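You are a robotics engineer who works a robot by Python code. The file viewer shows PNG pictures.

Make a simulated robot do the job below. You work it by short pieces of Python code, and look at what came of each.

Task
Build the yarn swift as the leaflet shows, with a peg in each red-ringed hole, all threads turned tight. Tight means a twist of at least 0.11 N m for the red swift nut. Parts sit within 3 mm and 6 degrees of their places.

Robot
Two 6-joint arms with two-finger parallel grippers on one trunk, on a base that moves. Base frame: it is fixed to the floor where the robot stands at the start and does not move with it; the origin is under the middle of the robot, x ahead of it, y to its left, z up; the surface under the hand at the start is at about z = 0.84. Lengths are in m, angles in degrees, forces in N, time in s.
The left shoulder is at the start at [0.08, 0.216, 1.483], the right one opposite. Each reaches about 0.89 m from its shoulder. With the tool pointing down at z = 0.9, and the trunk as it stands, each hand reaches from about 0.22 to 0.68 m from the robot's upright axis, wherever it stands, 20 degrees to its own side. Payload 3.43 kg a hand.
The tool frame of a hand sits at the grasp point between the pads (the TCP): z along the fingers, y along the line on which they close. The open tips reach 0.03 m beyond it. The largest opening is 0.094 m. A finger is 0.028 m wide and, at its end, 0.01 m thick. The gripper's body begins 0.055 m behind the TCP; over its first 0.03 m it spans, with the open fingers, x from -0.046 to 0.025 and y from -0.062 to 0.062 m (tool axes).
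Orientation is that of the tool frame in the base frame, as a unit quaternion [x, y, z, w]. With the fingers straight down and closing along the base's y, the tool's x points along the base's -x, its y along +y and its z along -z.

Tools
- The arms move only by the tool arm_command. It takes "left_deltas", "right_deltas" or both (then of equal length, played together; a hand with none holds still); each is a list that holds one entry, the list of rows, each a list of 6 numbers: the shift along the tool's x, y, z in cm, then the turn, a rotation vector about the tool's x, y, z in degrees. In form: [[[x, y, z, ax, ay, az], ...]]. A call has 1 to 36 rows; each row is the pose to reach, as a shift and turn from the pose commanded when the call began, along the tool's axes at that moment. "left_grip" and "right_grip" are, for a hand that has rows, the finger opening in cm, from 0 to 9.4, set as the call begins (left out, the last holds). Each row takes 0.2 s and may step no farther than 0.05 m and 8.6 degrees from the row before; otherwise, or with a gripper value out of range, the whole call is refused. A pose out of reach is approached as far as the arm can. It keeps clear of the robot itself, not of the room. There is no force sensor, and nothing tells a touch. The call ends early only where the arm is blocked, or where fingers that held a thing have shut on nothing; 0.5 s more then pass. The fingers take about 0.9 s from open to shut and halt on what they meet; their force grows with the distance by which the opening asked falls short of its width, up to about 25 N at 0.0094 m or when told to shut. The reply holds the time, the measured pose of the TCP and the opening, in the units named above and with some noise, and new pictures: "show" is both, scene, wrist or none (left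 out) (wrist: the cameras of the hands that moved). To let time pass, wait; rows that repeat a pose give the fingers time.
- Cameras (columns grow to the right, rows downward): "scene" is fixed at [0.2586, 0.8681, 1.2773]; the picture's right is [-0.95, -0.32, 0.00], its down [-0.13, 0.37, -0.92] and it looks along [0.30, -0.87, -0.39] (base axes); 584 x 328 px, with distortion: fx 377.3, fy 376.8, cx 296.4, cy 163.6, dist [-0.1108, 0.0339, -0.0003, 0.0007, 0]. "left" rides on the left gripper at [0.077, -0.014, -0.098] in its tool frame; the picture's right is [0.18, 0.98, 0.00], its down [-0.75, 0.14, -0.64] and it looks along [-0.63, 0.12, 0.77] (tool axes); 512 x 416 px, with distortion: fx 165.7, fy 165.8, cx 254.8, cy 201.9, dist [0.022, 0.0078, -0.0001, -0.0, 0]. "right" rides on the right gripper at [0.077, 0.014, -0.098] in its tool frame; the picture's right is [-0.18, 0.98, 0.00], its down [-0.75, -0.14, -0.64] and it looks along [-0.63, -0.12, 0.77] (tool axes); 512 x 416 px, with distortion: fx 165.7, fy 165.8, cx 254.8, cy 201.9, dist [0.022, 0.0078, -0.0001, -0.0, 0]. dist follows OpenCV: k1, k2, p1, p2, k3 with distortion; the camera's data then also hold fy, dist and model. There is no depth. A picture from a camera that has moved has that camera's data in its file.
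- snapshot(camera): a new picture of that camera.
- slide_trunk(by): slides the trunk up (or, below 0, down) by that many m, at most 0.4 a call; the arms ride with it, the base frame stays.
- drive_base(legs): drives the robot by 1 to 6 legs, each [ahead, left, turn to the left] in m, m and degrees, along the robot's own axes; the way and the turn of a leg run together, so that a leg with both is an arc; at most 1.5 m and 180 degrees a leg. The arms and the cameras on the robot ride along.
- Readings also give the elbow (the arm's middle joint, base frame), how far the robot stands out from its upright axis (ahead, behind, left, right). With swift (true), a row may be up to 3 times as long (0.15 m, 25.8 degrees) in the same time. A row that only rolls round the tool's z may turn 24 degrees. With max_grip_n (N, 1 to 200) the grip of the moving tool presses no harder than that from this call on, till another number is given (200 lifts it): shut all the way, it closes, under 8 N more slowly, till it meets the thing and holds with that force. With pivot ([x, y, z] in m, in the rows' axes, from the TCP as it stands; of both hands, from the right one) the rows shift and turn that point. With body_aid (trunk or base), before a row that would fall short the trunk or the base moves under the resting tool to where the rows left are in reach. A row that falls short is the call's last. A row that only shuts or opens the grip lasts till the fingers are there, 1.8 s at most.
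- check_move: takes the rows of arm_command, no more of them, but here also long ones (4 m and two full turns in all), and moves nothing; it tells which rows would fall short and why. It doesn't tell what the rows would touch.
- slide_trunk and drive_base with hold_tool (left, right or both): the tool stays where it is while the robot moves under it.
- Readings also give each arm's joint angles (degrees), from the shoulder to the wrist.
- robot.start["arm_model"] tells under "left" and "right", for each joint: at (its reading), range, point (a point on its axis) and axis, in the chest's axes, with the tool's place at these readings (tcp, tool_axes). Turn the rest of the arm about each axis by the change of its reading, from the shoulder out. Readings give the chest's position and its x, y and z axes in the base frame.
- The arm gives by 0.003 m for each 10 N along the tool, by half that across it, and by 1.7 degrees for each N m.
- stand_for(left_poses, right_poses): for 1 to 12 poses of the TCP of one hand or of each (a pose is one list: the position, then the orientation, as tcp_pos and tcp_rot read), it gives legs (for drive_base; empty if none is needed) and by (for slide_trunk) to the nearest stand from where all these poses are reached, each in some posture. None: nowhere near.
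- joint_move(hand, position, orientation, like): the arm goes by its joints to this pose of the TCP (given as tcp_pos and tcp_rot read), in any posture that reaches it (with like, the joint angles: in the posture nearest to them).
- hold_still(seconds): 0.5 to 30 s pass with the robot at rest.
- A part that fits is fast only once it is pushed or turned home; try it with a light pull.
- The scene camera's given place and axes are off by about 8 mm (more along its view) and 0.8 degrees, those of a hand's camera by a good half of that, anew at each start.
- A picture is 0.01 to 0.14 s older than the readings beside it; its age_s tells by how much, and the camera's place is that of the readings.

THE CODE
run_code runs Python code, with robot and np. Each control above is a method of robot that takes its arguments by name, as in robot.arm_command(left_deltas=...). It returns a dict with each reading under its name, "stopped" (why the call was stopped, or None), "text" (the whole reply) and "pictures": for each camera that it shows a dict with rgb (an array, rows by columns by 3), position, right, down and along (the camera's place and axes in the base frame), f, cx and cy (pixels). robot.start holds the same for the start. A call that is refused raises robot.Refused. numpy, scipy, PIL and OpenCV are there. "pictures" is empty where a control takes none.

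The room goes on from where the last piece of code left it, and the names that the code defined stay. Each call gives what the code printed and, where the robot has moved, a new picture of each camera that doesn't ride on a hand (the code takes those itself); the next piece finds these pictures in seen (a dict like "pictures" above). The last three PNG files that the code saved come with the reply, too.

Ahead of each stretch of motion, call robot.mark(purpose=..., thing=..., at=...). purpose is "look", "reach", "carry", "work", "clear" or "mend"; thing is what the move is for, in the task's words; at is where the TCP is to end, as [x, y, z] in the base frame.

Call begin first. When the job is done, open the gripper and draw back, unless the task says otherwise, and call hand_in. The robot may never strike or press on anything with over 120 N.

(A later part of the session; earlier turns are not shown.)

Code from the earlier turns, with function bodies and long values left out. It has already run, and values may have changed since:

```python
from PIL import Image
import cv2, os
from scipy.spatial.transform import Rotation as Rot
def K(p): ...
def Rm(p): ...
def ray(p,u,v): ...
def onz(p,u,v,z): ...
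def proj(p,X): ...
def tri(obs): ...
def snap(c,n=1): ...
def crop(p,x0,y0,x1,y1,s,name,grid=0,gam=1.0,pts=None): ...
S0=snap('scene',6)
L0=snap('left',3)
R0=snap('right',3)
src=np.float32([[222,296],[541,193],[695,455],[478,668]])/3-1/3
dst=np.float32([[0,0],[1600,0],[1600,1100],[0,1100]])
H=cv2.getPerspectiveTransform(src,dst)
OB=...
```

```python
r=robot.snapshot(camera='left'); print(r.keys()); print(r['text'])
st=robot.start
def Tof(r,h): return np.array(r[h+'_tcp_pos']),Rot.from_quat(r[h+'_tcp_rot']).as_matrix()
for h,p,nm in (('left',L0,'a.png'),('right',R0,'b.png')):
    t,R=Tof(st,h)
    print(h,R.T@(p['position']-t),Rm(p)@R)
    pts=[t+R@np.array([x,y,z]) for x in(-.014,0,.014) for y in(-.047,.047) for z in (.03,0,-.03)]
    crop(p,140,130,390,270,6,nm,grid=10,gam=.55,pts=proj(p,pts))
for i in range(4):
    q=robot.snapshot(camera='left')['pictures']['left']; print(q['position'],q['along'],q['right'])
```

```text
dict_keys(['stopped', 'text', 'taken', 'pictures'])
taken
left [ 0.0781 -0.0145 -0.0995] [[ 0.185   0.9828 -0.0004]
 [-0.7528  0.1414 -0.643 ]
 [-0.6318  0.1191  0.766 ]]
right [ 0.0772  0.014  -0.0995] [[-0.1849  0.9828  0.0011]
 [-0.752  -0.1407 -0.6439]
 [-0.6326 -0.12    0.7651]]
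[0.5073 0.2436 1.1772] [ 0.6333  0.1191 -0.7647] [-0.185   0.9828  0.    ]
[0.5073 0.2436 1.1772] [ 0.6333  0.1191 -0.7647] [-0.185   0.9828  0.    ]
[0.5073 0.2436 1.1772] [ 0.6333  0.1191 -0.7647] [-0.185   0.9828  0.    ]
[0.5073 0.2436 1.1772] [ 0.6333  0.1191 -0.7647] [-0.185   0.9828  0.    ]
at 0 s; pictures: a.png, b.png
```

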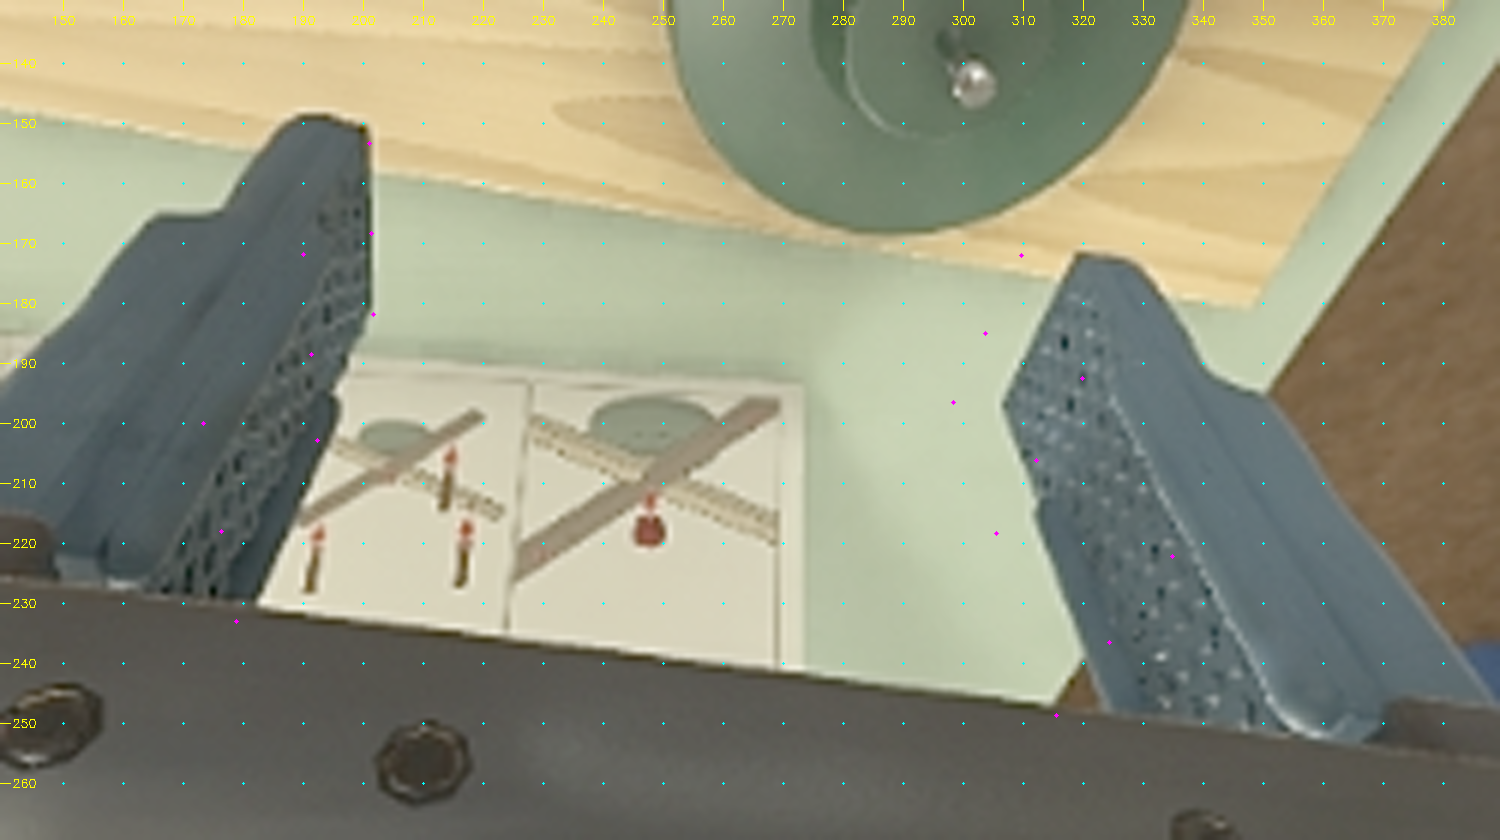

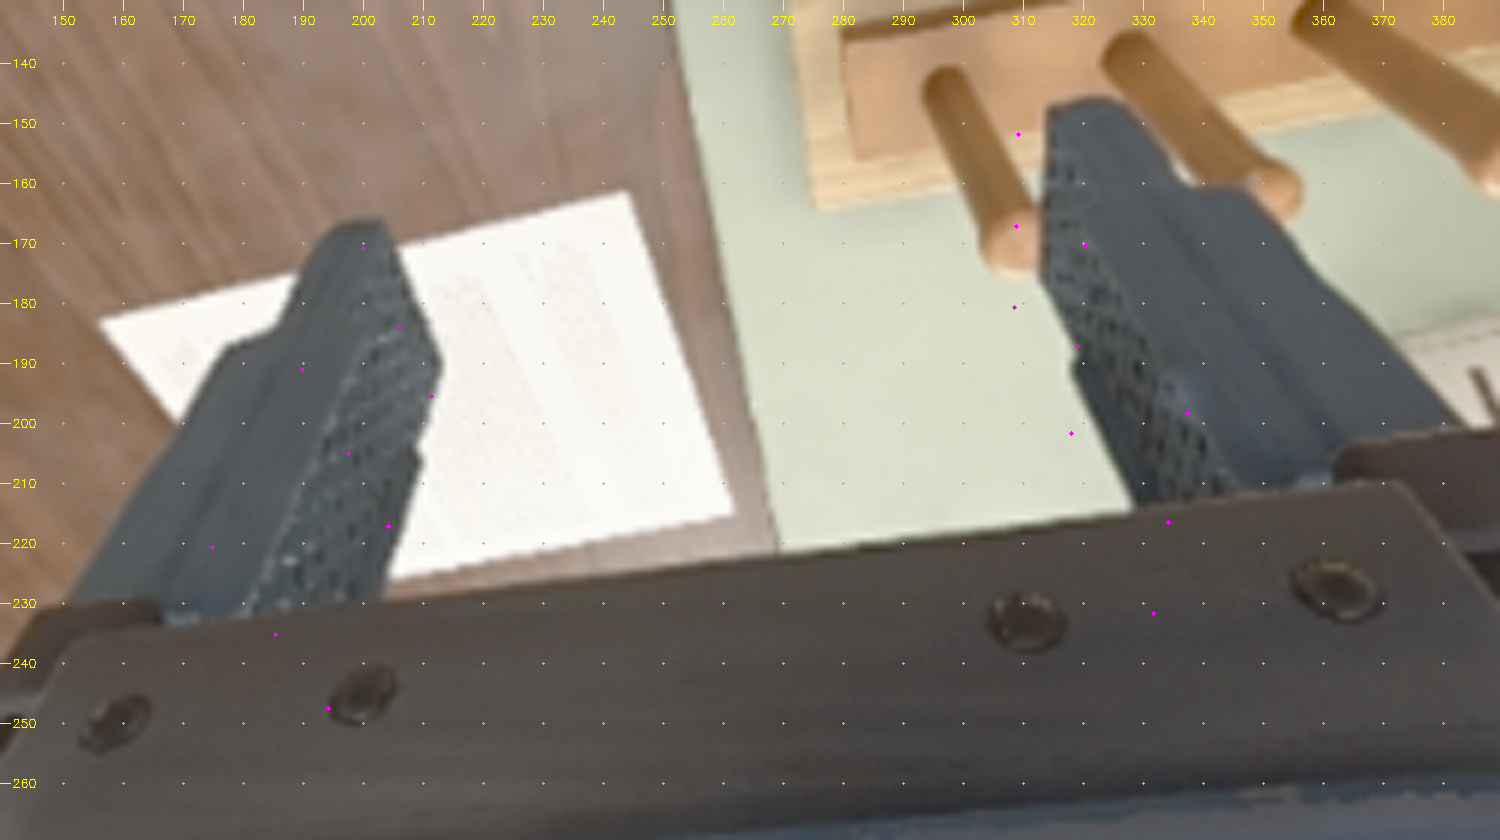

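```python
from scipy.optimize import least_squares
def orth(M):
    U,_,V=np.linalg.svd(M); return U@V
MC={'left':(np.array([.0773,-.0143,-.0992]),orth(np.array([[.185,.9828,0],[-.752,.1414,-.6438],[-.6328,.1191,.7651]]))),
    'right':(np.array([.0773,.0143,-.0992]),orth(np.array([[-.185,.9828,0],[-.752,-.1414,-.6438],[-.6328,-.1191,.7651]])))}
S0['cam']='scene';L0['cam']='left';R0['cam']='right'
CAL={c:np.zeros(6) for c in('scene','left','right')}
def cor(p,cal=None):
    d=(cal or CAL)[p['cam']]; q=dict(p); R=orth(Rm(p))
    q['position']=p['position']+R.T@d[:3]; R2=Rot.from_rotvec(d[3:]).as_matrix()@R
    q['right'],q['down'],q['along']=R2; return q
def toolcam(h):
    q=dict(L0 if h=='left' else R0); q['position']=MC[h][0]; q['right'],q['down'],q['along']=MC[h][1]; return q
def toolpose(p):
    t,M=MC[p['cam']]; R=orth(Rm(p)).T@M; return p['position']-R@t,R
def fproj(p,X):
    c=(np.atleast_2d(X)-p['position'])@Rm(p).T; x=c[:,0]/c[:,2];y=c[:,1]/c[:,2];k1,k2,p1,p2,k3=p['dist'];r2=x*x+y*y;g=1+k1*r2+k2*r2*r2
    return np.c_[p['f']*(x*g+2*p1*x*y+p2*(r2+2*x*x))+p['cx'],p['fy']*(y*g+p1*(r2+2*y*y)+2*p2*x*y)+p['cy']]
FING={'left':[((.014,-.047,.03),(200.7,150.7)),((-.014,-.047,.03),(201.3,181.5)),((.014,.047,.03),(318.7,171.5)),((-.014,.047,.03),(306.3,196.7))],
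'right':[((.014,-.047,.03),(203.3,166)),((-.014,-.047,.03),(213.2,191)),((.014,.047,.03),(314,147)),((-.014,.047,.03),(312.7,176))]}
SCR={'left':np.array([[443,752],[631,770],[1027,815],[1177,833]])/3-1/3,'right':np.array([[477,749],[601,737],[932,700],[1088,684]])/3-1/3}
OB.pop('rack_b');OB.pop('dk_R1')
def BA(verbose=True):
    global CAL,PT
    names=[k for k in OB if len(OB[k])>1]
    X0=[tri([(cor(p),u,v) for p,u,v in OB[k]])[0] for k in names]
    x0=np.r_[CAL['scene'],CAL['left'],CAL['right'],[.025,.02,.035,-.06],np.ravel(X0)]
    def f(x):
        cal={'scene':x[:6],'left':x[6:12],'right':x[12:18]}; res=[]
        res+=list(x[:6]/np.array([.006,.006,.015,.01,.01,.01]))
        for h in('left','right'):
            res+=list(cal[h]/np.array([.004,.004,.008,.006,.006,.006]))
            q=cor(toolcam(h),cal)
            for X,uv in FING[h]: res+=list((fproj(q,np.array(X))[0]-uv)/.7)
            a,b,c,d=x[18:22]
            res+=list(((fproj(q,np.array([[a,-c,d],[a,-b,d],[a,b,d],[a,c,d]]))-SCR[h])/.7).ravel())
        cache={}
        for i,k in enumerate(names):
            for p,u,v in OB[k]:
                if id(p) not in cache: cache[id(p)]=cor(p,cal)
                res+=list((fproj(cache[id(p)],x[22+3*i:25+3*i])[0]-(u,v))/.4)
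        return np.array(res)
    s=least_squares(f,x0,loss='soft_l1',f_scale=2,x_scale=.01); x=s.x
    CAL={'scene':x[:6],'left':x[6:12],'right':x[12:18]}
    sd=np.sqrt(np.diag(np.linalg.inv(s.jac.T@s.jac)))
    PT={k:x[22+3*i:25+3*i] for i,k in enumerate(names)}
    print('cost',s.cost,len(s.fun)-len(x));print(CAL,x[18:22],'sd',sd[6:12])
    if verbose:
        for h in FING: print(h,np.array([fproj(cor(toolcam(h)),np.array(X))[0]-uv for X,uv in FING[h]]).round(1).ravel())
        for i,k in enumerate(names): print(k,PT[k],(sd[22+3*i:25+3*i]*1000).round(1),np.array([np.linalg.norm(fproj(cor(p),PT[k])[0]-(u,v)) for p,u,v in OB[k]]).round(1))
BA()
```

```text
cost 15.952401153630312 52
{'scene': array([ 0.0073,  0.0028,  0.0048,  0.0112,  0.0068, -0.0025]), 'left': array([-0.0025, -0.0009,  0.0113, -0.0066,  0.0073,  0.0022]), 'right': array([-0.0041,  0.0037,  0.001 ,  0.0041, -0.0036,  0.0052])} [ 0.0255  0.0207  0.0377 -0.063 ] sd [0.0006 0.0007 0.0007 0.0048 0.0038 0.0022]
left [ 0.  -0.6  0.3 -0.1  0.4 -0.6 -0.3  1. ]
right [ 0.1 -0.2  1.   0.3  0.1 -0.1 -0.2  0.5]
spin_top [0.5881 0.3218 0.9342] [1.1 1.1 2.2] [0.2 0.1]
spin_bot [0.5887 0.3224 0.9009] [1.2 1.2 2.4] [0.6 0.4]
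bcornerFL [0.6755 0.4836 0.8481] [2.  2.6 2.8] [0.4 0.5]
pin [ 0.5536 -0.0686  0.8523] [1.2 1.  1.6] [0.3 0.1 0.1]
dk_c [0.5023 0.1989 0.8735] [1.  0.8 2.6] [0.3 0.1]
dk_L1 [0.5008 0.3495 0.8717] [1.2 1.4 2.6] [0.2 0.1]
dk_L2 [0.5004 0.3995 0.8717] [1.2 1.8 2.6] [0.2 0.1]
dk_L3 [0.4999 0.4498 0.8716] [1.3 2.2 2.6] [0.3 0.2]
dk_cornLa [0.5115 0.4748 0.863 ] [1.4 2.4 2.6] [0. 0.]
dk_cornLb [0.4871 0.4748 0.8793] [1.4 2.4 2.5] [0.3 0.2]
dk_cornLc [0.4771 0.4743 0.8658] [1.5 2.4 2.6] [0.2 0.2]
rack_a [ 0.6184 -0.0382  0.8661] [1.3 1.  1.6] [0.2 0.  0.1]
rack_a0 [ 0.619  -0.0385  0.8494] [1.3 1.  1.7] [0.4 0.2 0.1]
peg1top [ 0.6387 -0.0675  0.9645] [1.2 1.3 1.5] [0. 0.]
peg2top [ 0.6396 -0.1229  0.965 ] [1.3 1.2 1.6] [0. 0.]
peg4top [ 0.6412 -0.2338  0.9648] [1.5 0.8 2. ] [0.1 0.1]
washer [ 0.5214 -0.1771  0.8542] [1.1 1.  2.1] [0.3 0.1]
sleeper2 [ 0.4948 -0.1644  0.8427] [1.2 1.  2.1] [0.2 0.1]
at 0 s; pictures: none, as the robot has not moved
```

```python
Sc,Lc,Rc=cor(S0),cor(L0),cor(R0)
def contour(p,score,seed,thr,win=60,up=6):
    u,v=int(seed[0]),int(seed[1]);x0=max(0,u-win);y0=max(0,v-win)
    a=score(p['rgb'][y0:v+win,x0:u+win].astype(np.float32))
    a=cv2.resize(a,None,fx=up,fy=up,interpolation=cv2.INTER_CUBIC)
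    m=(a>thr).astype(np.uint8)
    n,l=cv2.connectedComponents(m); k=l[int((seed[1]-y0+.5)*up),int((seed[0]-x0+.5)*up)]
    assert k>0
    cs,_=cv2.findContours((l==k).astype(np.uint8),cv2.RETR_CCOMP,cv2.CHAIN_APPROX_NONE)
    cs=sorted(cs,key=lambda c:-len(c))
    return [(c[:,0]+.5)/up-.5+(x0,y0) for c in cs]
def onzs(p,uv,z):
    n=cv2.undistortPointsIter(np.array(uv,float).reshape(-1,1,2),K(p),p['dist'],None,None,(3,50,1e-9))[:,0]
    d=np.c_[n,np.ones(len(n))]@Rm(p); return p['position']+d*((z-p['position'][2])/d[:,2])[:,None]
def circ(X):
    X=X[:,:2]; c=X.mean(0)
    s=least_squares(lambda x:np.linalg.norm(X-x[:2],axis=1)-x[2],[c[0],c[1],.01],loss='soft_l1',f_scale=.0003); return s.x,s.fun.std()
yel=lambda a:(a[...,0]-a[...,2])/(a[...,0]+1)
cs=contour(R0,yel,(325,60),.6)
print('washer',circ(onzs(Rc,cs[0],.853)),circ(onzs(Rc,cs[1],.853)))
lt=np.array([[290.7,262.1],[299.2,245.3],[306.3,230.6],[323.8,198.8],[336.1,170.4],[339.4,163.3],[342.6,157]])
s_=np.array([.25,.2,.15,0,-.15,-.2,-.25])
def f(x):
    d=np.array([x[3],1,x[4]]);d/=np.linalg.norm(d);X=x[:3]+s_[:,None]*d;X[3,2]-=.008
    return (fproj(Sc,X)-lt).ravel()
s=least_squares(f,[.44,.17,.87,0,0]);print('light',s.x,s.fun.round(2))
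for z in(.865,.87,.875): print(z,onzs(Sc,lt,z)[:,:2].ravel())
print('light end',onzs(Sc,[[277.5,270.5],[295.5,273.3]],.878))
for n,(u,v) in dict(bNL=(297,320),bNR=(371.5,143.5),bFR=(303,135.5),nut=(359.7,144.5),sl1a=(338.5,216.8),sl1b=(296,208.5),sl2=(364,157.5)).items(): print(n,onz(Sc,u,v,.848))
print('leaf',onzs(Sc,[(159,223),(231,153)],.84),onzs(Lc,[(273,193),(92,183)],.84))
print('leaf top R',tri([(Sc,180,64),(Lc,8,354)]))
print('base',circ(onzs(Lc,[(250.7,128),(302,73.5),(340.3,115),(288,168.5),(262,158),(322,153),(330,85)],.87)))
print('boss',circ(onzs(Lc,[(280.5,138),(300,116),(315.5,133),(295,152.7)],.901)))
print('table',onzs(Sc,[(0,253),(379,145),(232,128)],.84))
```

```text
washer (array([ 0.5213, -0.1779,  0.0261]), np.float64(0.0004095281707671507)) (array([ 0.5215, -0.1774,  0.0026]), np.float64(0.0002254419391723577))
light [ 0.4372  0.1556  0.8752 -0.0551  0.0366] [ 0.06  0.03 -0.09  0.01  0.13 -0.04 -0.22  0.    0.01 -0.09  0.1   0.07  0.01  0.02]
0.865 [ 0.4321  0.3823  0.4339  0.3324  0.4362  0.2833  0.4378  0.1516  0.4476 -0.0035  0.45   -0.0508  0.4516 -0.0965]
0.87 [ 0.4299  0.3882  0.4316  0.3389  0.4339  0.2904  0.4355  0.1604  0.4452  0.0071  0.4476 -0.0396  0.4491 -0.0847]
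0.875 [ 0.4277  0.3941  0.4294  0.3454  0.4317  0.2975  0.4332  0.1691  0.4428  0.0177  0.4452 -0.0284  0.4467 -0.073 ]
light end [[0.439  0.4243 0.878 ]
 [0.4097 0.4213 0.878 ]]
bNL [0.3855 0.4847 0.848 ]
bNR [ 0.397  -0.2751  0.848 ]
bFR [ 0.6279 -0.2779  0.848 ]
nut [ 0.4312 -0.2541  0.848 ]
sl1a [0.395  0.1879 0.848 ]
sl1b [0.4918 0.1839 0.848 ]
sl2 [ 0.3999 -0.1526  0.848 ]
leaf [[ 0.7522  0.3247  0.84  ]
 [ 0.7941 -0.0784  0.84  ]] [[ 0.7465  0.3286  0.84  ]
 [ 0.7978 -0.0905  0.84  ]]
leaf top R (array([ 0.9311, -0.0615,  1.106 ]), [np.float64(0.0011934565845621726), np.float64(0.0011934565845624092)])
base (array([0.5878, 0.3217, 0.0739]), np.float64(0.0006670895135393876))
boss (array([0.5879, 0.3225, 0.0273]), np.float64(0.000408664227402272))
table [[ 0.9831  0.5266  0.84  ]
 [ 0.3746 -0.2907  0.84  ]
 [ 0.9074 -0.2968  0.84  ]]
at 0 s; pictures: none, as the robot has not moved
```

```python
R00=np.diag([-1.,1,-1])
def ori(psi,t=0,roll=0): return Rot.from_euler('ZYX',[psi,-t,roll],degrees=True).as_matrix()@R00
def eul(R):
    e=Rot.from_matrix(R@R00).as_euler('ZYX',degrees=True); return np.array([e[0],-e[1],e[2]])
CMD={'left':(np.array([.585,.258,1.078]),ori(0)),'right':(np.array([.582,-.2987,1.078]),ori(0))}
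print(toolpose(L0)[0],eul(toolpose(L0)[1]),toolpose(R0)[0],eul(toolpose(R0)[1]))
def lerp(a,b,s): return (a[0]+(b[0]-a[0])*s, a[1]@Rot.from_rotvec(s*Rot.from_matrix(a[1].T@b[1]).as_rotvec()).as_matrix())
def dense(W,blend=.04):
    W=[(np.array(w[0],float),w[1]) for w in W]; out=[W[0]]; cur=W[0]
    for i in range(1,len(W)):
        if i<len(W)-1 and blend>0:
            l1=np.linalg.norm(W[i][0]-W[i-1][0])+1e-9;l2=np.linalg.norm(W[i+1][0]-W[i][0])+1e-9
            a=lerp(W[i],W[i-1],min(.45,blend/l1));b=lerp(W[i],W[i+1],min(.45,blend/l2))
            out+=[lerp(cur,a,s) for s in np.linspace(0,1,20)[1:]]
            out+=[lerp(lerp(a,W[i],s),lerp(W[i],b,s),s) for s in np.linspace(0,1,14)[1:]]; cur=b
        else:
            out+=[lerp(cur,W[i],s) for s in np.linspace(0,1,20)[1:]]; cur=W[i]
    return out
def plan(h,W,v=.042,w=7.8,blend=.04,n=None,ease=1.5):
    D=dense([CMD[h]]+list(W),blend)
    c=np.r_[0,np.cumsum([max(np.linalg.norm(b[0]-a[0])/v,np.degrees(Rot.from_matrix(a[1].T@b[1]).magnitude())/w,1e-9) for a,b in zip(D,D[1:])])]
    N=n or int(np.ceil(c[-1]+ease))
    tt=np.linspace(0,N,N*20+1); sp=np.minimum(1,np.minimum(tt,N-tt)/max(ease,1e-6)); S=np.r_[0,np.cumsum((sp[1:]+sp[:-1]))];S=S/S[-1]*c[-1]
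    out=[]
    for s in S[20::20]:
        i=min(np.searchsorted(c,s,side='right')-1,len(D)-2); out.append(lerp(D[i],D[i+1],(s-c[i])/(c[i+1]-c[i])))
    return out
def rows(h,poses):
    t,R=CMD[h]
    return [[list(map(float,np.r_[100*R.T@(p-t),Rot.from_matrix(R.T@Q).as_rotvec(degrees=True)])) for p,Q in poses]]
LAST=robot.start
def report(r,h='left'):
    t,R=Tof(r,h); print(h,'t',r['time'],'tcp',t,eul(R).round(2),'err mm',((t-CMD[h][0])*1000).round(1),'w',r[h+'_gripper_width'],'q',r[h+'_joint angles'],'chest',r['chest position'][2],'STOP' if r['stopped'] else '',r['stopped'] or '')
def send(P,grip=None,**kw):
    global LAST
    a={h+'_deltas':rows(h,p) for h,p in P.items()}
    if grip is not None: a[list(P)[0]+'_grip']=grip*100
    r=robot.arm_command(**a,**kw); LAST=r
    for h,p in P.items(): CMD[h]=p[-1]; report(r,h)
    if r['stopped']: print(r['text'])
    return r
def go(W,grip=None,h='left',kw={},**k): return send({h:plan(h,W,**k)},grip,**kw)
def chk(W,h='left',**k): print(robot.check_move(**{h+'_deltas':rows(h,plan(h,W,**k))})['text'])
def trunk(by,**k):
    global LAST
    z0=LAST['chest position'][2]; r=robot.slide_trunk(by=by,**k); LAST=r
    for h in CMD:
        if k.get('hold_tool') not in (h,'both'): CMD[h]=(CMD[h][0]+[0,0,by],CMD[h][1])
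        report(r,h)
    return r
def ik(t,R,cz,sy=.2156):
    w=np.array(t)-.205*R[:,2]; s=np.array([.0805,sy,cz]); d=w-s; hd=np.hypot(d[0],d[1]); L=np.linalg.norm(d); a,b=.3644,.3197
    if L>=a+b: return dict(L=round(L,3))
    el=np.arctan2(d[2],hd); A=np.arccos((a*a+L*L-b*b)/(2*a*L)); B=np.arccos((b*b+L*L-a*a)/(2*b*L)); u=np.r_[d[:2]/hd,0]
    e=s+a*(np.cos(el-A)*u+[0,0,np.sin(el-A)]); fa=el+B+np.radians(6.65); fx=np.cos(fa)*u+[0,0,np.sin(fa)]
    return dict(L=round(L,3),az=round(np.degrees(np.arctan2(d[1],d[0]))),q4=round(np.degrees(A+B)+12.5),q6=round(np.degrees(np.arccos(fx@R[:,2]))),e=e.round(3))
print(ik(*CMD['left'],1.4826))
for cz in (1.40,1.37,1.34):
    print('chest',cz)
    for n,t,R in [('wash',(.521,-.178,.879),ori(-45)),('wash up',(.521,-.178,.98),ori(-45)),('mid',(.56,.1,1.0),ori(-20)),('spin',(.588,.322,.98),ori(0)),('light',(.437,.156,.89),ori(93)),('lightup',(.47,.18,.98),ori(93)),('dark',(.505,.234,.885),ori(90,0,-25)),('nut',(.431,-.254,.89),ori(-50)),('peg4',(.641,-.234,.945),ori(-39,30)),('holefar',(.776,.39,1.0),ori(14,30)),('holenear',(.40,.254,1.03),ori(7,30))]:
        print(' ',n,ik(t,R,cz),R[:,2].round(2))
print(onzs(Sc,[(279,107),(341,112),(371,122),(412,128)],.8), tri([(Sc,305.5,127),(Rc,244.5,161.5)]))
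```

```text
[0.5847 0.2579 1.0781] [0.0003 0.0425 0.0042] [ 0.5821 -0.2991  1.0788] [ 0.001  -0.1229 -0.0648]
{'L': np.float64(0.544), 'az': 5, 'q4': 87, 'q6': 115, 'e': array([0.283, 0.233, 1.18 ])}
chest 1.4
  wash {'L': np.float64(0.67), 'az': -42, 'q4': 36, 'q6': 81, 'e': array([0.291, 0.027, 1.17 ])} [ 0.  0. -1.]
  wash up {'L': np.float64(0.629), 'az': -42, 'q4': 59, 'q6': 102, 'e': array([0.283, 0.034, 1.158])} [ 0.  0. -1.]
  mid {'L': np.float64(0.53), 'az': -14, 'q4': 91, 'q6': 117, 'e': array([0.269, 0.17 , 1.092])} [ 0.  0. -1.]
  spin {'L': np.float64(0.561), 'az': 12, 'q4': 82, 'q6': 112, 'e': array([0.286, 0.259, 1.102])} [ 0.  0. -1.]
  light {'L': np.float64(0.473), 'az': -9, 'q4': 105, 'q6': 107, 'e': array([0.127, 0.208, 1.039])} [ 0.  0. -1.]
  lightup {'L': np.float64(0.446), 'az': -5, 'q4': 111, 'q6': 122, 'e': array([0.181, 0.206, 1.05 ])} [ 0.  0. -1.]
  dark {'L': np.float64(0.472), 'az': 3, 'q4': 105, 'q6': 78, 'e': array([0.101, 0.217, 1.036])} [ 0.42 -0.   -0.91]
  nut {'L': np.float64(0.661), 'az': -53, 'q4': 43, 'q6': 85, 'e': array([ 0.244, -0.003,  1.158])} [ 0.  0. -1.]
  peg4 {'L': np.float64(0.676), 'az': -39, 'q4': 31, 'q6': 52, 'e': array([0.32 , 0.024, 1.203])} [ 0.39 -0.31 -0.87]
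  holefar {'L': np.float64(0.654), 'az': 14, 'q4': 47, 'q6': 65, 'e': array([0.367, 0.287, 1.186])} [ 0.49  0.12 -0.87]
  holenear {'L': np.float64(0.292), 'az': 7, 'q4': 143, 'q6': 98, 'e': array([0.028, 0.209, 1.039])} [ 0.5   0.06 -0.87]
chest 1.37
  wash {'L': np.float64(0.656), 'az': -42, 'q4': 45, 'q6': 88, 'e': array([0.285, 0.033, 1.13 ])} [ 0.  0. -1.]
  wash up {'L': np.float64(0.619), 'az': -42, 'q4': 63, 'q6': 106, 'e': array([0.286, 0.032, 1.132])} [ 0.  0. -1.]
  mid {'L': np.float64(0.52), 'az': -14, 'q4': 94, 'q6': 122, 'e': array([0.279, 0.168, 1.068])} [ 0.  0. -1.]
  spin {'L': np.float64(0.551), 'az': 12, 'q4': 86, 'q6': 116, 'e': array([0.293, 0.26 , 1.078])} [ 0.  0. -1.]
  light {'L': np.float64(0.454), 'az': -9, 'q4': 110, 'q6': 112, 'e': array([0.133, 0.207, 1.01 ])} [ 0.  0. -1.]
  lightup {'L': np.float64(0.433), 'az': -5, 'q4': 114, 'q6': 127, 'e': array([0.195, 0.205, 1.024])} [ 0.  0. -1.]
  dark {'L': np.float64(0.452), 'az': 3, 'q4': 110, 'q6': 83, 'e': array([0.106, 0.217, 1.006])} [ 0.42 -0.   -0.91]
  nut {'L': np.float64(0.647), 'az': -53, 'q4': 50, 'q6': 92, 'e': array([0.24 , 0.001, 1.123])} [ 0.  0. -1.]
  peg4 {'L': np.float64(0.664), 'az': -39, 'q4': 40, 'q6': 60, 'e': array([0.314, 0.029, 1.161])} [ 0.39 -0.31 -0.87]
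  holefar {'L': np.float64(0.644), 'az': 14, 'q4': 52, 'q6': 70, 'e': array([0.367, 0.288, 1.157])} [ 0.49  0.12 -0.87]
  holenear {'L': np.float64(0.273), 'az': 7, 'q4': 146, 'q6': 106, 'e': array([0.051, 0.212, 1.007])} [ 0.5   0.06 -0.87]
chest 1.34
  wash {'L': np.float64(0.644), 'az': -42, 'q4': 52, 'q6': 94, 'e': array([0.283, 0.035, 1.097])} [ 0.  0. -1.]
  wash up {'L': np.float64(0.611), 'az': -42, 'q4': 66, 'q6': 111, 'e': array([0.29 , 0.029, 1.107])} [ 0.  0. -1.]
  mid {'L': np.float64(0.511), 'az': -14, 'q4': 96, 'q6': 126, 'e': array([0.29 , 0.165, 1.046])} [ 0.  0. -1.]
  spin {'L': np.float64(0.541), 'az': 12, 'q4': 88, 'q6': 121, 'e': array([0.302, 0.262, 1.055])} [ 0.  0. -1.]
  light {'L': np.float64(0.437), 'az': -9, 'q4': 113, 'q6': 118, 'e': array([0.142, 0.205, 0.981])} [ 0.  0. -1.]
  lightup {'L': np.float64(0.421), 'az': -5, 'q4': 117, 'q6': 132, 'e': array([0.21 , 0.204, 1.   ])} [ 0.  0. -1.]
  dark {'L': np.float64(0.432), 'az': 3, 'q4': 114, 'q6': 89, 'e': array([0.113, 0.217, 0.977])} [ 0.42 -0.   -0.91]
  nut {'L': np.float64(0.635), 'az': -53, 'q4': 56, 'q6': 97, 'e': array([0.24 , 0.002, 1.091])} [ 0.  0. -1.]
  peg4 {'L': np.float64(0.653), 'az': -39, 'q4': 47, 'q6': 66, 'e': array([0.312, 0.03 , 1.128])} [ 0.39 -0.31 -0.87]
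  holefar {'L': np.float64(0.636), 'az': 14, 'q4': 56, 'q6': 75, 'e': array([0.37 , 0.288, 1.131])} [ 0.49  0.12 -0.87]
  holenear {'L': np.float64(0.256), 'az': 7, 'q4': 149, 'q6': 113, 'e': array([0.08 , 0.216, 0.976])} [ 0.5   0.06 -0.87]
[[ 0.9055 -0.7564  0.8   ]
 [ 0.607  -0.7646  0.8   ]
 [ 0.4544 -0.6576  0.8   ]
 [ 0.2858 -0.6324  0.8   ]] (array([ 0.649 , -0.3405,  0.861 ]), [np.float64(0.010254255105327653), np.float64(0.010254255105327416)])
at 0 s; pictures: none, as the robot has not moved
```

```python
PIC={}
def lp(name,n=2,c='left'):
    p=snap(c,n); p['cam']=c; PIC[name]=p
    if c!='scene':
        t,R=toolpose(p); print(name,'tool from cam',t,eul(R).round(2))
    return p
Pl=plan('left',[((.521,-.178,1.04),ori(-45))])
Pr=plan('right',[((.55,-.45,1.078),ori(-20,5)),((.45,-.57,1.078),ori(-40,8))],n=len(Pl),blend=.1)
print(robot.check_move(left_deltas=rows('left',Pl),right_deltas=rows('right',Pr))['text'])
print([ik(*p,1.4826)['q6'] for p in Pl])
```

```text
every row is in reach
[115, 116, 115, 115, 114, 113, 112, 110, 108, 106, 103, 99, 98]
at 0 s; pictures: scene
```

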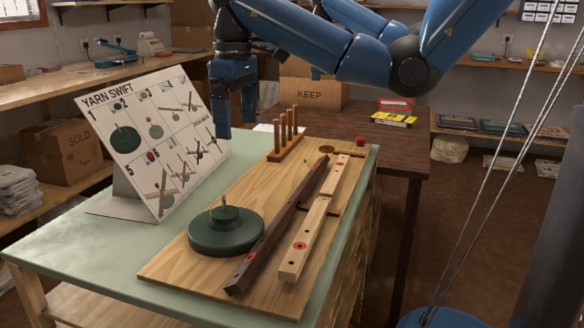

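```python
robot.mark(purpose='reach',thing='washer',at=[.521,-.178,.879])
Pl=plan('left',[((.585,.04,1.05),ori(-22)),((.521,-.178,1.03),ori(-45))],blend=.15)
Pr=plan('right',[((.55,-.45,1.078),ori(-20,5)),((.45,-.57,1.078),ori(-40,8))],n=len(Pl),blend=.1)
r=send({'left':Pl,'right':Pr},grip=.068)
L1=lp('L1'); crop(L1,0,0,512,260,3,'a.png',grid=20,gam=.8)
if not r['stopped']:
    trunk(-.075)
    L2=lp('L2'); crop(L2,0,0,512,260,3,'b.png',grid=20,gam=.8)
```

```text
left t 3.1 tcp [ 0.5209 -0.1785  1.0306] [-44.92  -0.13   0.32] err mm [-0.1 -0.5  0.6] w 0.0679 q [-42.0, 42.4, 0.0, 53.3, -0.4, -95.8, -2.9] chest 1.4826  
right t 3.1 tcp [ 0.4504 -0.5702  1.0792] [-40.01   8.13   0.15] err mm [ 0.4 -0.2  1.2] w 0.094 q [44.0, 24.6, 0.0, 92.8, 0.7, -109.3, -3.7] chest 1.4826  
L1 tool from cam [ 0.5197 -0.1793  1.0294] [-44.86  -0.18   0.38]
left t 4.6 tcp [ 0.5216 -0.1772  0.9552] [-44.77  -0.13   0.32] err mm [0.6 0.8 0.2] w 0.0679 q [-41.9, 42.2, 0.0, 53.8, -0.3, -96.0, -3.0] chest 1.408  
right t 4.6 tcp [ 0.4508 -0.5703  1.0043] [-40.     8.02   0.11] err mm [ 0.8 -0.3  1.3] w 0.094 q [44.0, 24.7, 0.0, 92.8, 0.6, -109.4, -3.7] chest 1.408  
L2 tool from cam [ 0.521  -0.1782  0.9558] [-44.87  -0.11   0.32]
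at 5 s; pictures: scene, a.png, b.png
```

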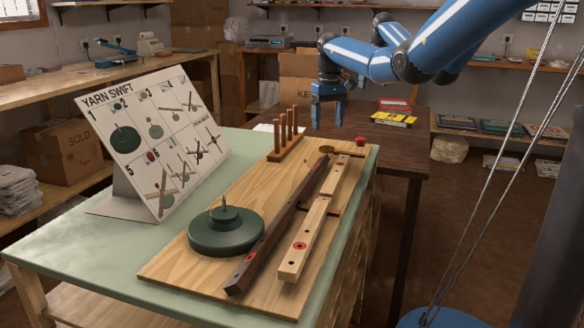

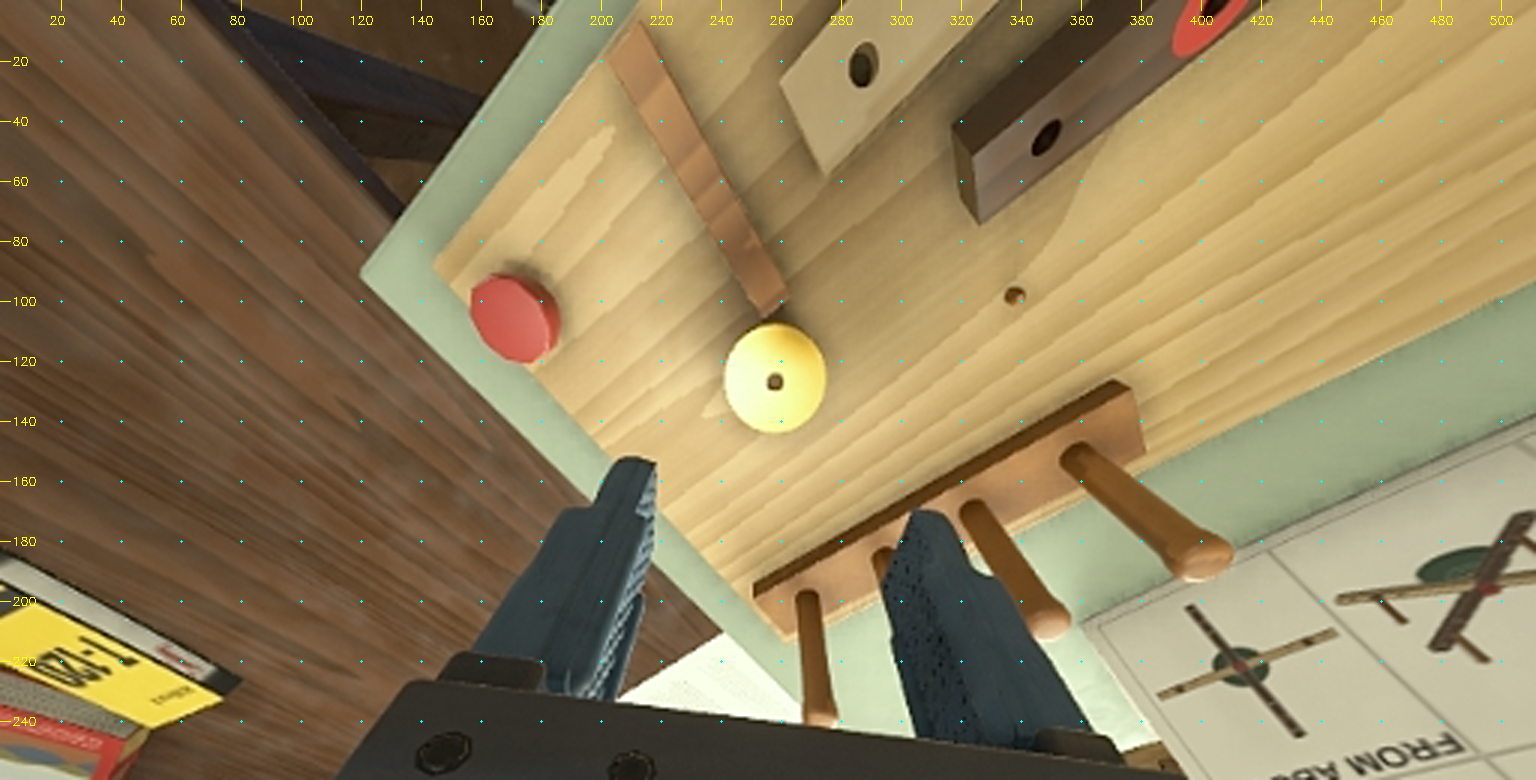

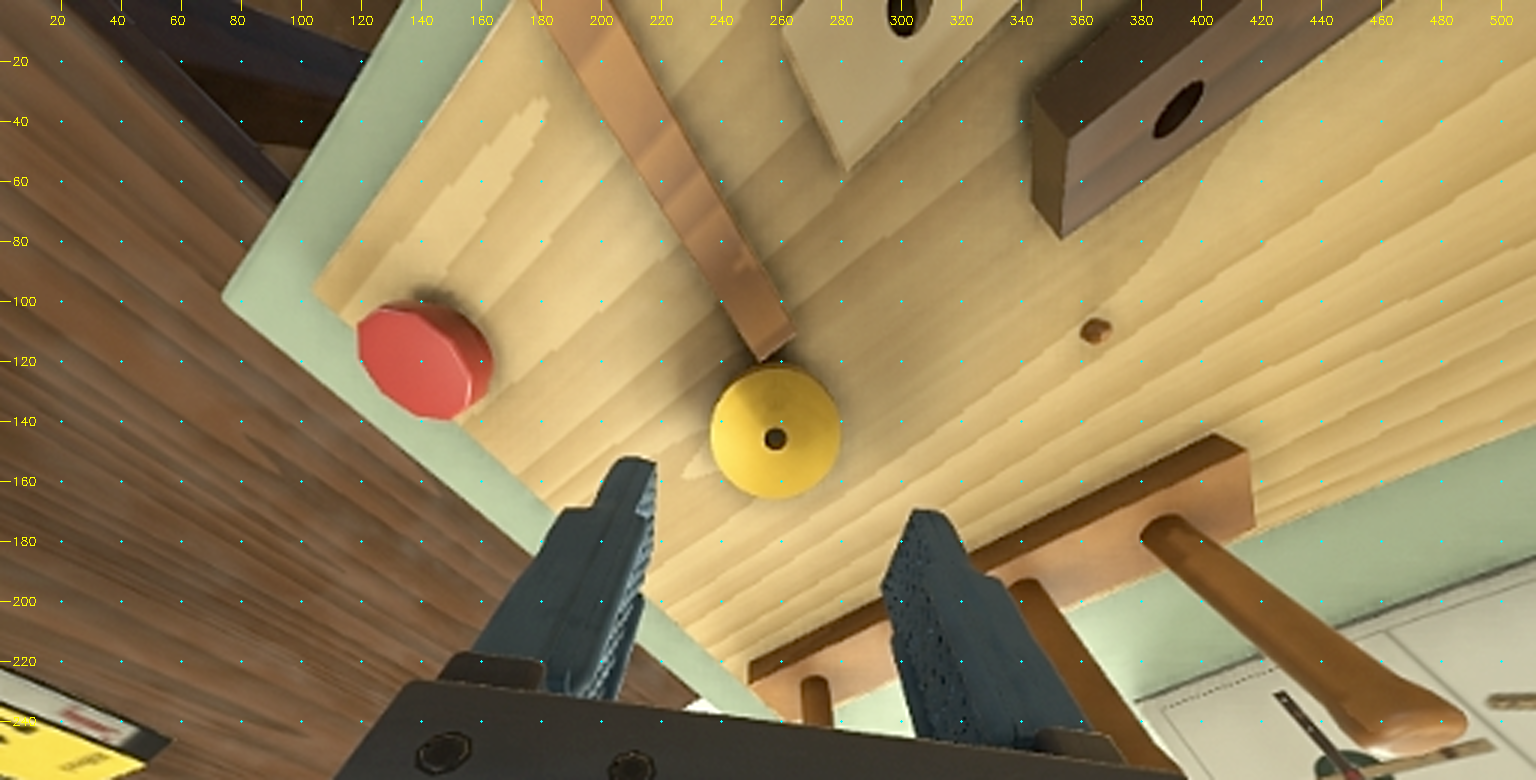

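```python
for i in range(5):
    rr=robot.snapshot(camera='left');q=rr['pictures']['left'];q['cam']='left'; print(toolpose(q)[0],eul(toolpose(q)[1]))
crop(L1,130,0,420,220,5,'a.png',grid=10,gam=.9)
crop(L2,95,0,430,190,5,'b.png',grid=10,gam=.8)
print(BA.__name__)
for k in('pin','rack_a','rack_a0','washer','sleeper2','peg1top'): print(k,fproj(cor(L1),PT[k]),fproj(cor(L2),PT[k]))
```

```text
[ 0.521  -0.1782  0.9558] [-44.8724  -0.1115   0.3244]
[ 0.521  -0.1782  0.9558] [-44.8724  -0.1115   0.3244]
[ 0.521  -0.1782  0.9558] [-44.8724  -0.1115   0.3244]
[ 0.521  -0.1782  0.9558] [-44.8724  -0.1115   0.3244]
[ 0.521  -0.1782  0.9558] [-44.8724  -0.1115   0.3244]
BA
pin [[338.07    97.9918]] [[364.4914 108.7555]]
rack_a [[377.0824 128.7509]] [[414.9287 148.1966]]
rack_a0 [[370.5666 125.9179]] [[403.7026 143.225 ]]
washer [[258.6415 126.2682]] [[258.4453 144.1256]]
sleeper2 [[255.699  102.1781]] [[254.5891 113.7163]]
peg1top [[401.438  187.0697]] [[470.1032 242.3089]]
at 5 s; pictures: a.png, b.png
```

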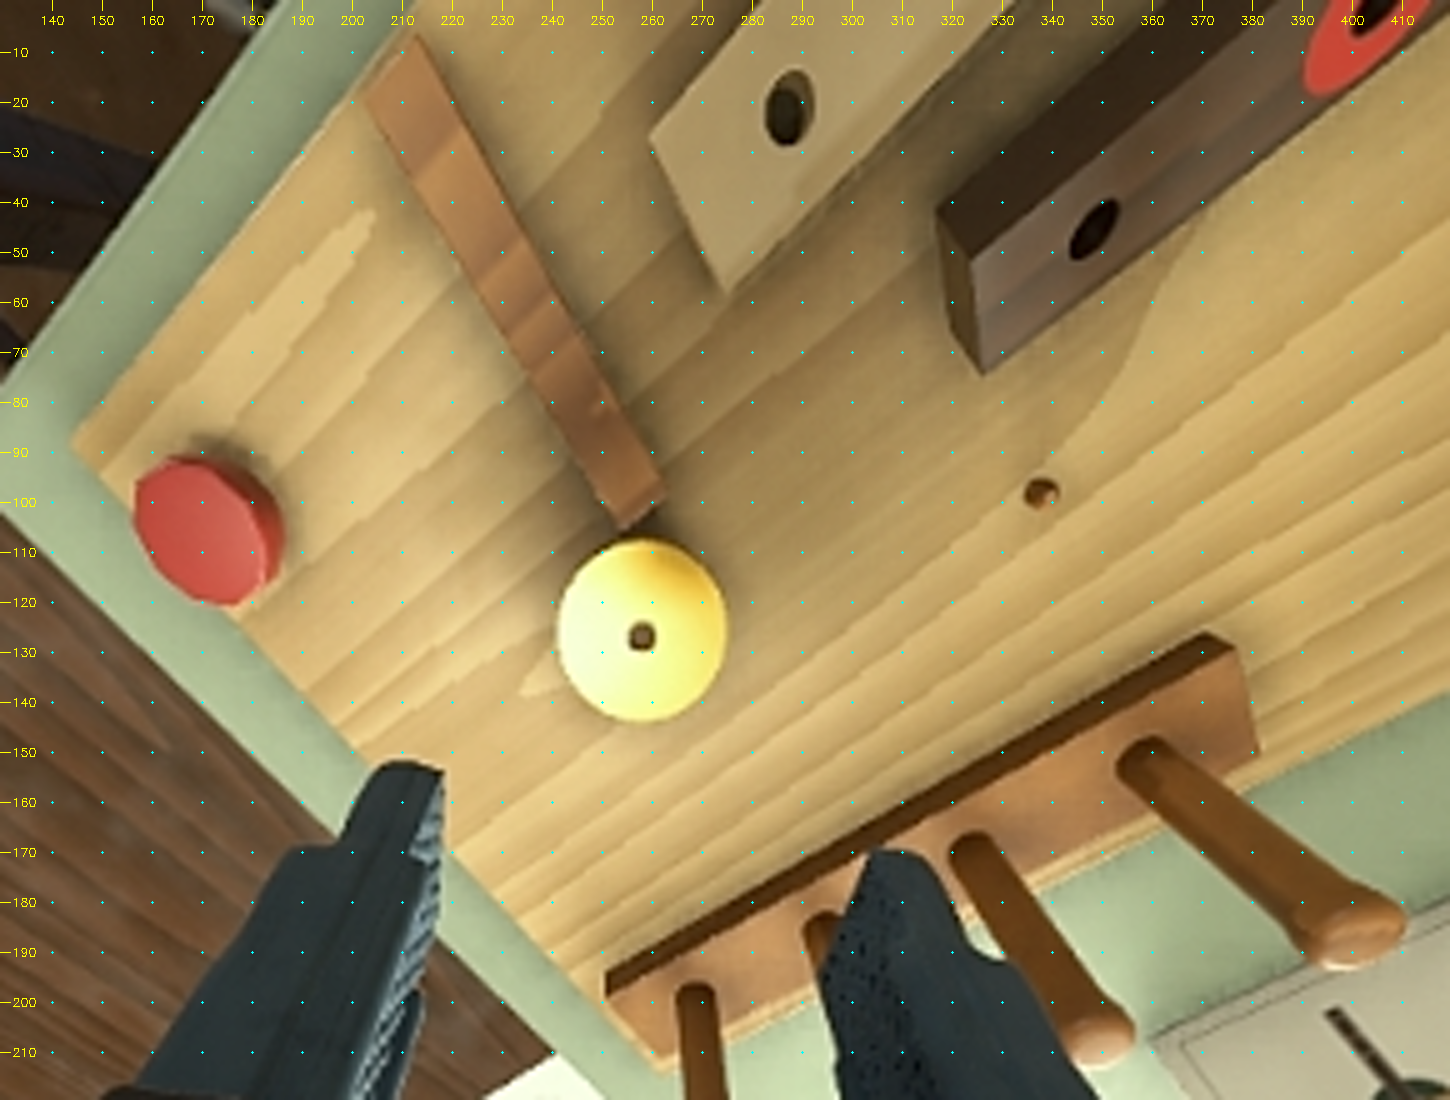

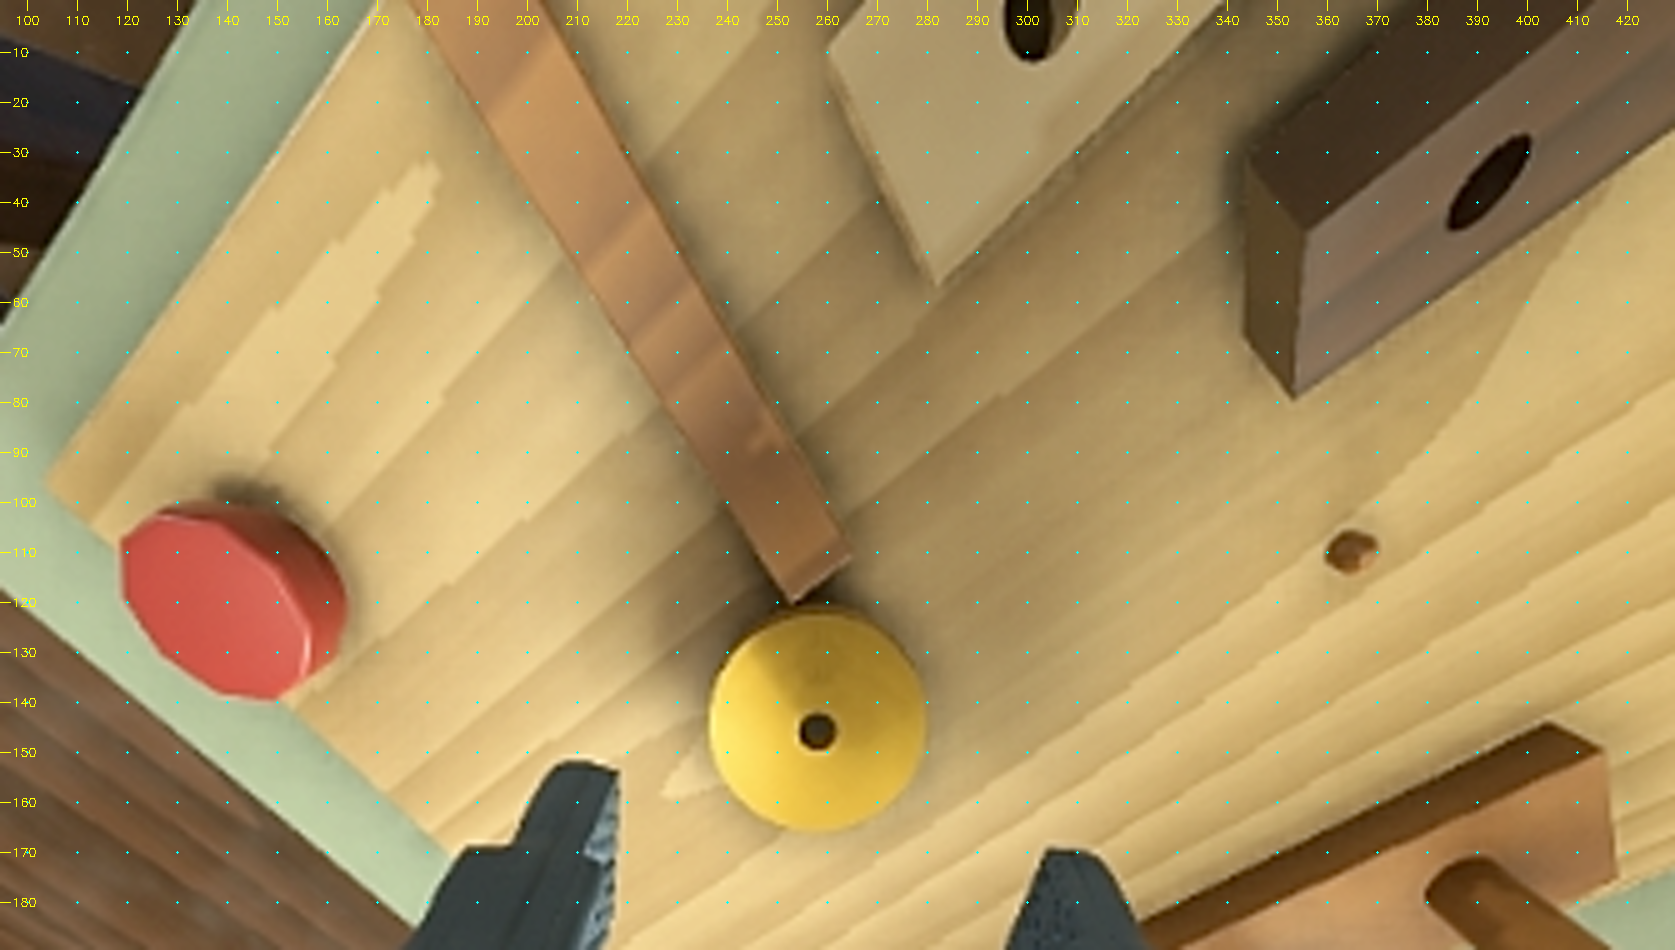

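```python
def setpose(p,t,R):
    c,M=MC[p['cam']]; p['position']=t+R@c; p['right'],p['down'],p['along']=M@R.T
def fuse(p,tr,Rr,tc=None):
    t,R=toolpose(p); tt=(t+tr)/2 if tc is None else (t+tr+tc)/3
    setpose(p,tt,orth(R+Rr))
fuse(L0,*Tof(robot.start,'left')); fuse(R0,*Tof(robot.start,'right'))
fuse(L1,np.array([.5209,-.1785,1.0306]),ori(-44.92,-.13,.32),np.array([.521,-.178,1.03]))
fuse(L2,*Tof(LAST,'left'),CMD['left'][0])
def lp(name,n=2,c='left',free=True):
    p=snap(c,n); p['cam']=c; PIC[name]=p
    if c!='scene':
        t0,_=toolpose(p); fuse(p,*Tof(LAST,c),CMD[c][0] if free else None); p['w']=LAST[c+'_gripper_width']; p['cmd']=CMD[c]
        t,R=toolpose(p); print(name,'cam-tool',t0,'fused',t,eul(R).round(2))
    return p
def BA(verbose=True,show=None):
    global CAL,PT
    names=[k for k in OB if len(OB[k])>1]
    pics=list({id(p):p for k in names for p,_,_ in OB[k] if p['cam']!='scene'}.values())
    X0=[tri([(cor(p),u,v) for p,u,v in OB[k]])[0] for k in names]; n3=22+3*len(names)
    x0=np.r_[CAL['scene'],CAL['left'],CAL['right'],[.025,.02,.035,-.06],np.ravel(X0),np.ravel([p.get('dp',np.zeros(6)) for p in pics])]
    grp={}
    for i,k in enumerate(names):
        for p,u,v in OB[k]: g=grp.setdefault(id(p),(p,[],[])); g[1].append(i); g[2].append((u,v))
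    def f(x):
        cal={'scene':x[:6],'left':x[6:12],'right':x[12:18]}; res=[x[:6]/np.array([.006,.006,.015,.01,.01,.01])]
        for j,p in enumerate(pics):
            p['dp']=x[n3+6*j:n3+6*j+6].copy(); res.append(p['dp']/np.array([.0004]*3+[.0012]*3))
        for h in('left','right'):
            res.append(cal[h]/np.array([.004,.004,.008,.006,.006,.006]))
            q=toolcam(h);q.pop('dp',None);q=cor(q,cal)
            res.append(((fproj(q,np.array([X for X,_ in FING[h]]))-np.array([u for _,u in FING[h]]))/.7).ravel())
            a,b,c,d=x[18:22]
            res.append(((fproj(q,np.array([[a,-c,d],[a,-b,d],[a,b,d],[a,c,d]]))-SCR[h])/.7).ravel())
        X=x[22:n3].reshape(-1,3)
        for p,ii,uv in grp.values(): res.append(((fproj(cor(p,cal),X[ii])-uv)/.4).ravel())
        return np.concatenate(res)
    s=least_squares(f,x0,loss='soft_l1',f_scale=2,x_scale=.01,max_nfev=30); x=s.x; f(x)
    CAL={'scene':x[:6],'left':x[6:12],'right':x[12:18]}
    sd=np.sqrt(np.diag(np.linalg.inv(s.jac.T@s.jac)))
    PT={k:x[22+3*i:25+3*i] for i,k in enumerate(names)}
    print('cost',s.cost,len(s.fun)-len(x));print(CAL,'sd',sd[6:12])
    print('fing',np.array([fproj(TC(),np.array(X))[0]-uv for X,uv in FING['left']]).round(1).ravel())
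    for i,k in enumerate(names):
        e=np.array([np.linalg.norm(fproj(cor(p),PT[k])[0]-(u,v)) for p,u,v in OB[k]])
        if (show is None or any(k.startswith(s_) for s_ in show)) or e.max()>1: print(k,PT[k],(sd[22+3*i:25+3*i]*1000).round(1),e.round(1))
def cor(p,cal=None):
    d=(cal or CAL)[p['cam']]+p.get('dp',0); q=dict(p); R=orth(Rm(p))
    q['position']=p['position']+R.T@d[:3]; R2=Rot.from_rotvec(d[3:]).as_matrix()@R
    q['right'],q['down'],q['along']=R2; return q
def TC(h='left'):
    q=toolcam(h);q.pop('dp',None);return cor(q)
FING['left']+=[((.014,-.034,.03),(218.4,153.8)),((.014,.034,.03),(303.9,169.4)),((-.014,.034,.03),(293.3,195))]
OB['pin']+=[(L1,338,98.2),(L2,365,109.9)]
OB['rack_a']+=[(L1,376.7,129.1),(L2,415.2,149.3)]
OB['rack_a0']+=[(L1,370.5,126),(L2,404.3,144)]
OB['rack_b']=[(L0,78,128),(L1,381.3,150.2),(L2,418,174.7),(S0,266.3,156)]
OB['washer']+=[(L1,257.9,126.9),(L2,258.1,145.8)]
OB.pop('sleeper2');OB.pop('peg1top');OB.pop('peg2top');OB.pop('peg4top')
OB['bNR']=[(L1,143.5,88),(L2,103.3,95.7),(S0,371.5,143.5)]
OB['bFR']=[(L1,262,214),(R0,275.3,164.7)]
OB['dk_R3']=[(L1,348.4,45.4),(L2,392.4,35.9)]
OB['dk_cornRa']=[(L1,326,74.5),(L2,353.4,79.5),(R0,424,22.2)]
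OB['dk_cornRb']=[(L1,323.7,51.6),(L2,355.9,45.8),(S0,326.3,154.3)]
OB['dk_cornRc']=[(L1,316.5,41.5),(L2,343.8,31.7)]
OB['dk_cornRd']=[(L1,319.7,65),(L2,343.2,66.3),(R0,419.8,11.7)]
OB['lt_cornRa']=[(L1,274.7,58.3),(L2,282,56.8),(S0,338.8,153.7)]
OB['lt_cornRb']=[(L1,259.3,27.2),(L2,259.5,9.5),(S0,349.5,154.7)]
OB['lt_R3']=[(L1,287.5,21.2),(S0,342.6,157)]
OB['rack_c']=[(L1,250.7,199),(R0,280,136.7)]
BA()
cs=contour(L2,yel,(268,152),.6); 
for z in (.854,.856,.858): print(z,circ(onzs(cor(L2),[(236.3,144),(279.7,143),(258,165.7),(258,122),(242.5,159),(273.5,158.6)],z)))
crop(L2,230,110,290,175,14,'a.png',grid=10); crop(seen['scene'],310,130,375,165,16,'b.png',grid=10)
```

```text
cost 24.287870345031486 98
{'scene': array([ 0.0056,  0.0025,  0.0101,  0.0102,  0.0058, -0.001 ]), 'left': array([-0.0026, -0.001 ,  0.0113, -0.0069,  0.0074,  0.0024]), 'right': array([-0.0041,  0.0035,  0.001 ,  0.0059, -0.0037,  0.0049])} sd [0.0004 0.0006 0.0006 0.0039 0.0027 0.0014]
fing [ 0.2 -0.3  0.4  0.1  0.5 -0.3 -0.2  1.2  0.1 -0.3 -0.  -0.9 -0.8  0.8]
spin_top [0.5882 0.3211 0.9353] [1.1 1.1 2. ] [0.2 0.1]
spin_bot [0.5887 0.3217 0.9022] [1.2 1.1 2.1] [0.6 0.4]
bcornerFL [0.6747 0.4817 0.8496] [1.8 2.2 2.5] [0.4 0.7]
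pin [ 0.5541 -0.0684  0.853 ] [0.8 0.7 1.1] [0.3 0.  0.2 0.2 0. ]
dk_c [0.5029 0.199  0.8753] [0.8 0.8 2.2] [0.2 0.1]
dk_L1 [0.5014 0.3485 0.8734] [1.  1.2 2.3] [0.2 0.1]
dk_L2 [0.501  0.3982 0.8734] [1.1 1.5 2.3] [0.2 0.2]
dk_L3 [0.5005 0.4482 0.8732] [1.2 1.9 2.3] [0.3 0.2]
dk_cornLa [0.512  0.473  0.8647] [1.2 2.  2.3] [0. 0.]
dk_cornLb [0.4878 0.4731 0.8808] [1.2 2.  2.2] [0.2 0.2]
dk_cornLc [0.4779 0.4725 0.8675] [1.3 2.  2.3] [0.2 0.2]
rack_a [ 0.6189 -0.0381  0.8667] [0.8 0.8 1. ] [0.3 0.1 0.1 0.2 0.1]
rack_a0 [ 0.6193 -0.0383  0.85  ] [0.9 0.8 1. ] [0.7 0.2 0.2 0.2 0.2]
washer [ 0.5218 -0.1776  0.856 ] [0.7 0.6 1.3] [0.2 0.1 0.1 0.1]
rack_b [ 0.6579 -0.0373  0.8662] [1.  0.8 1. ] [0.3 0.2 0.2 0.3]
bNR [ 0.3982 -0.2786  0.8485] [0.8 1.5 2.2] [0.1 0.1 0.3]
bFR [ 0.6883 -0.2764  0.8434] [2.1 1.  3. ] [0.3 0.3]
dk_R3 [ 0.5058 -0.0515  0.8727] [0.9 1.5 3.2] [0.1 0.1]
dk_cornRa [ 0.518  -0.0761  0.864 ] [0.7 0.7 1.5] [0.3 0.2 0.1]
dk_cornRb [ 0.4947 -0.0753  0.8776] [0.6 0.7 1.5] [0.3 0.2 0.1]
dk_cornRc [ 0.4842 -0.076   0.865 ] [0.8 1.6 4.9] [0.1 0.1]
dk_cornRd [ 0.5077 -0.0761  0.8495] [0.7 0.7 1.7] [0.3 0.2 0.1]
lt_cornRa [ 0.4697 -0.12    0.8651] [0.6 0.5 1.7] [0.1 0.1 0.1]
lt_cornRb [ 0.4395 -0.1218  0.8653] [0.6 0.5 1.8] [0.4 0.2 0.3]
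lt_R3 [ 0.453  -0.0958  0.8667] [0.6 0.6 1.7] [0.  0.1]
rack_c [ 0.6223 -0.2625  0.8648] [1.3 0.8 2.3] [0.3 0.3]
0.854 (array([ 0.5223, -0.1781,  0.0253]), np.float64(0.0001854880053908686))
0.856 (array([ 0.5216, -0.1777,  0.025 ]), np.float64(0.00018347690157039808))
0.858 (array([ 0.521 , -0.1773,  0.0247]), np.float64(0.0001814683231167115))
at 5 s; pictures: a.png, b.png
```

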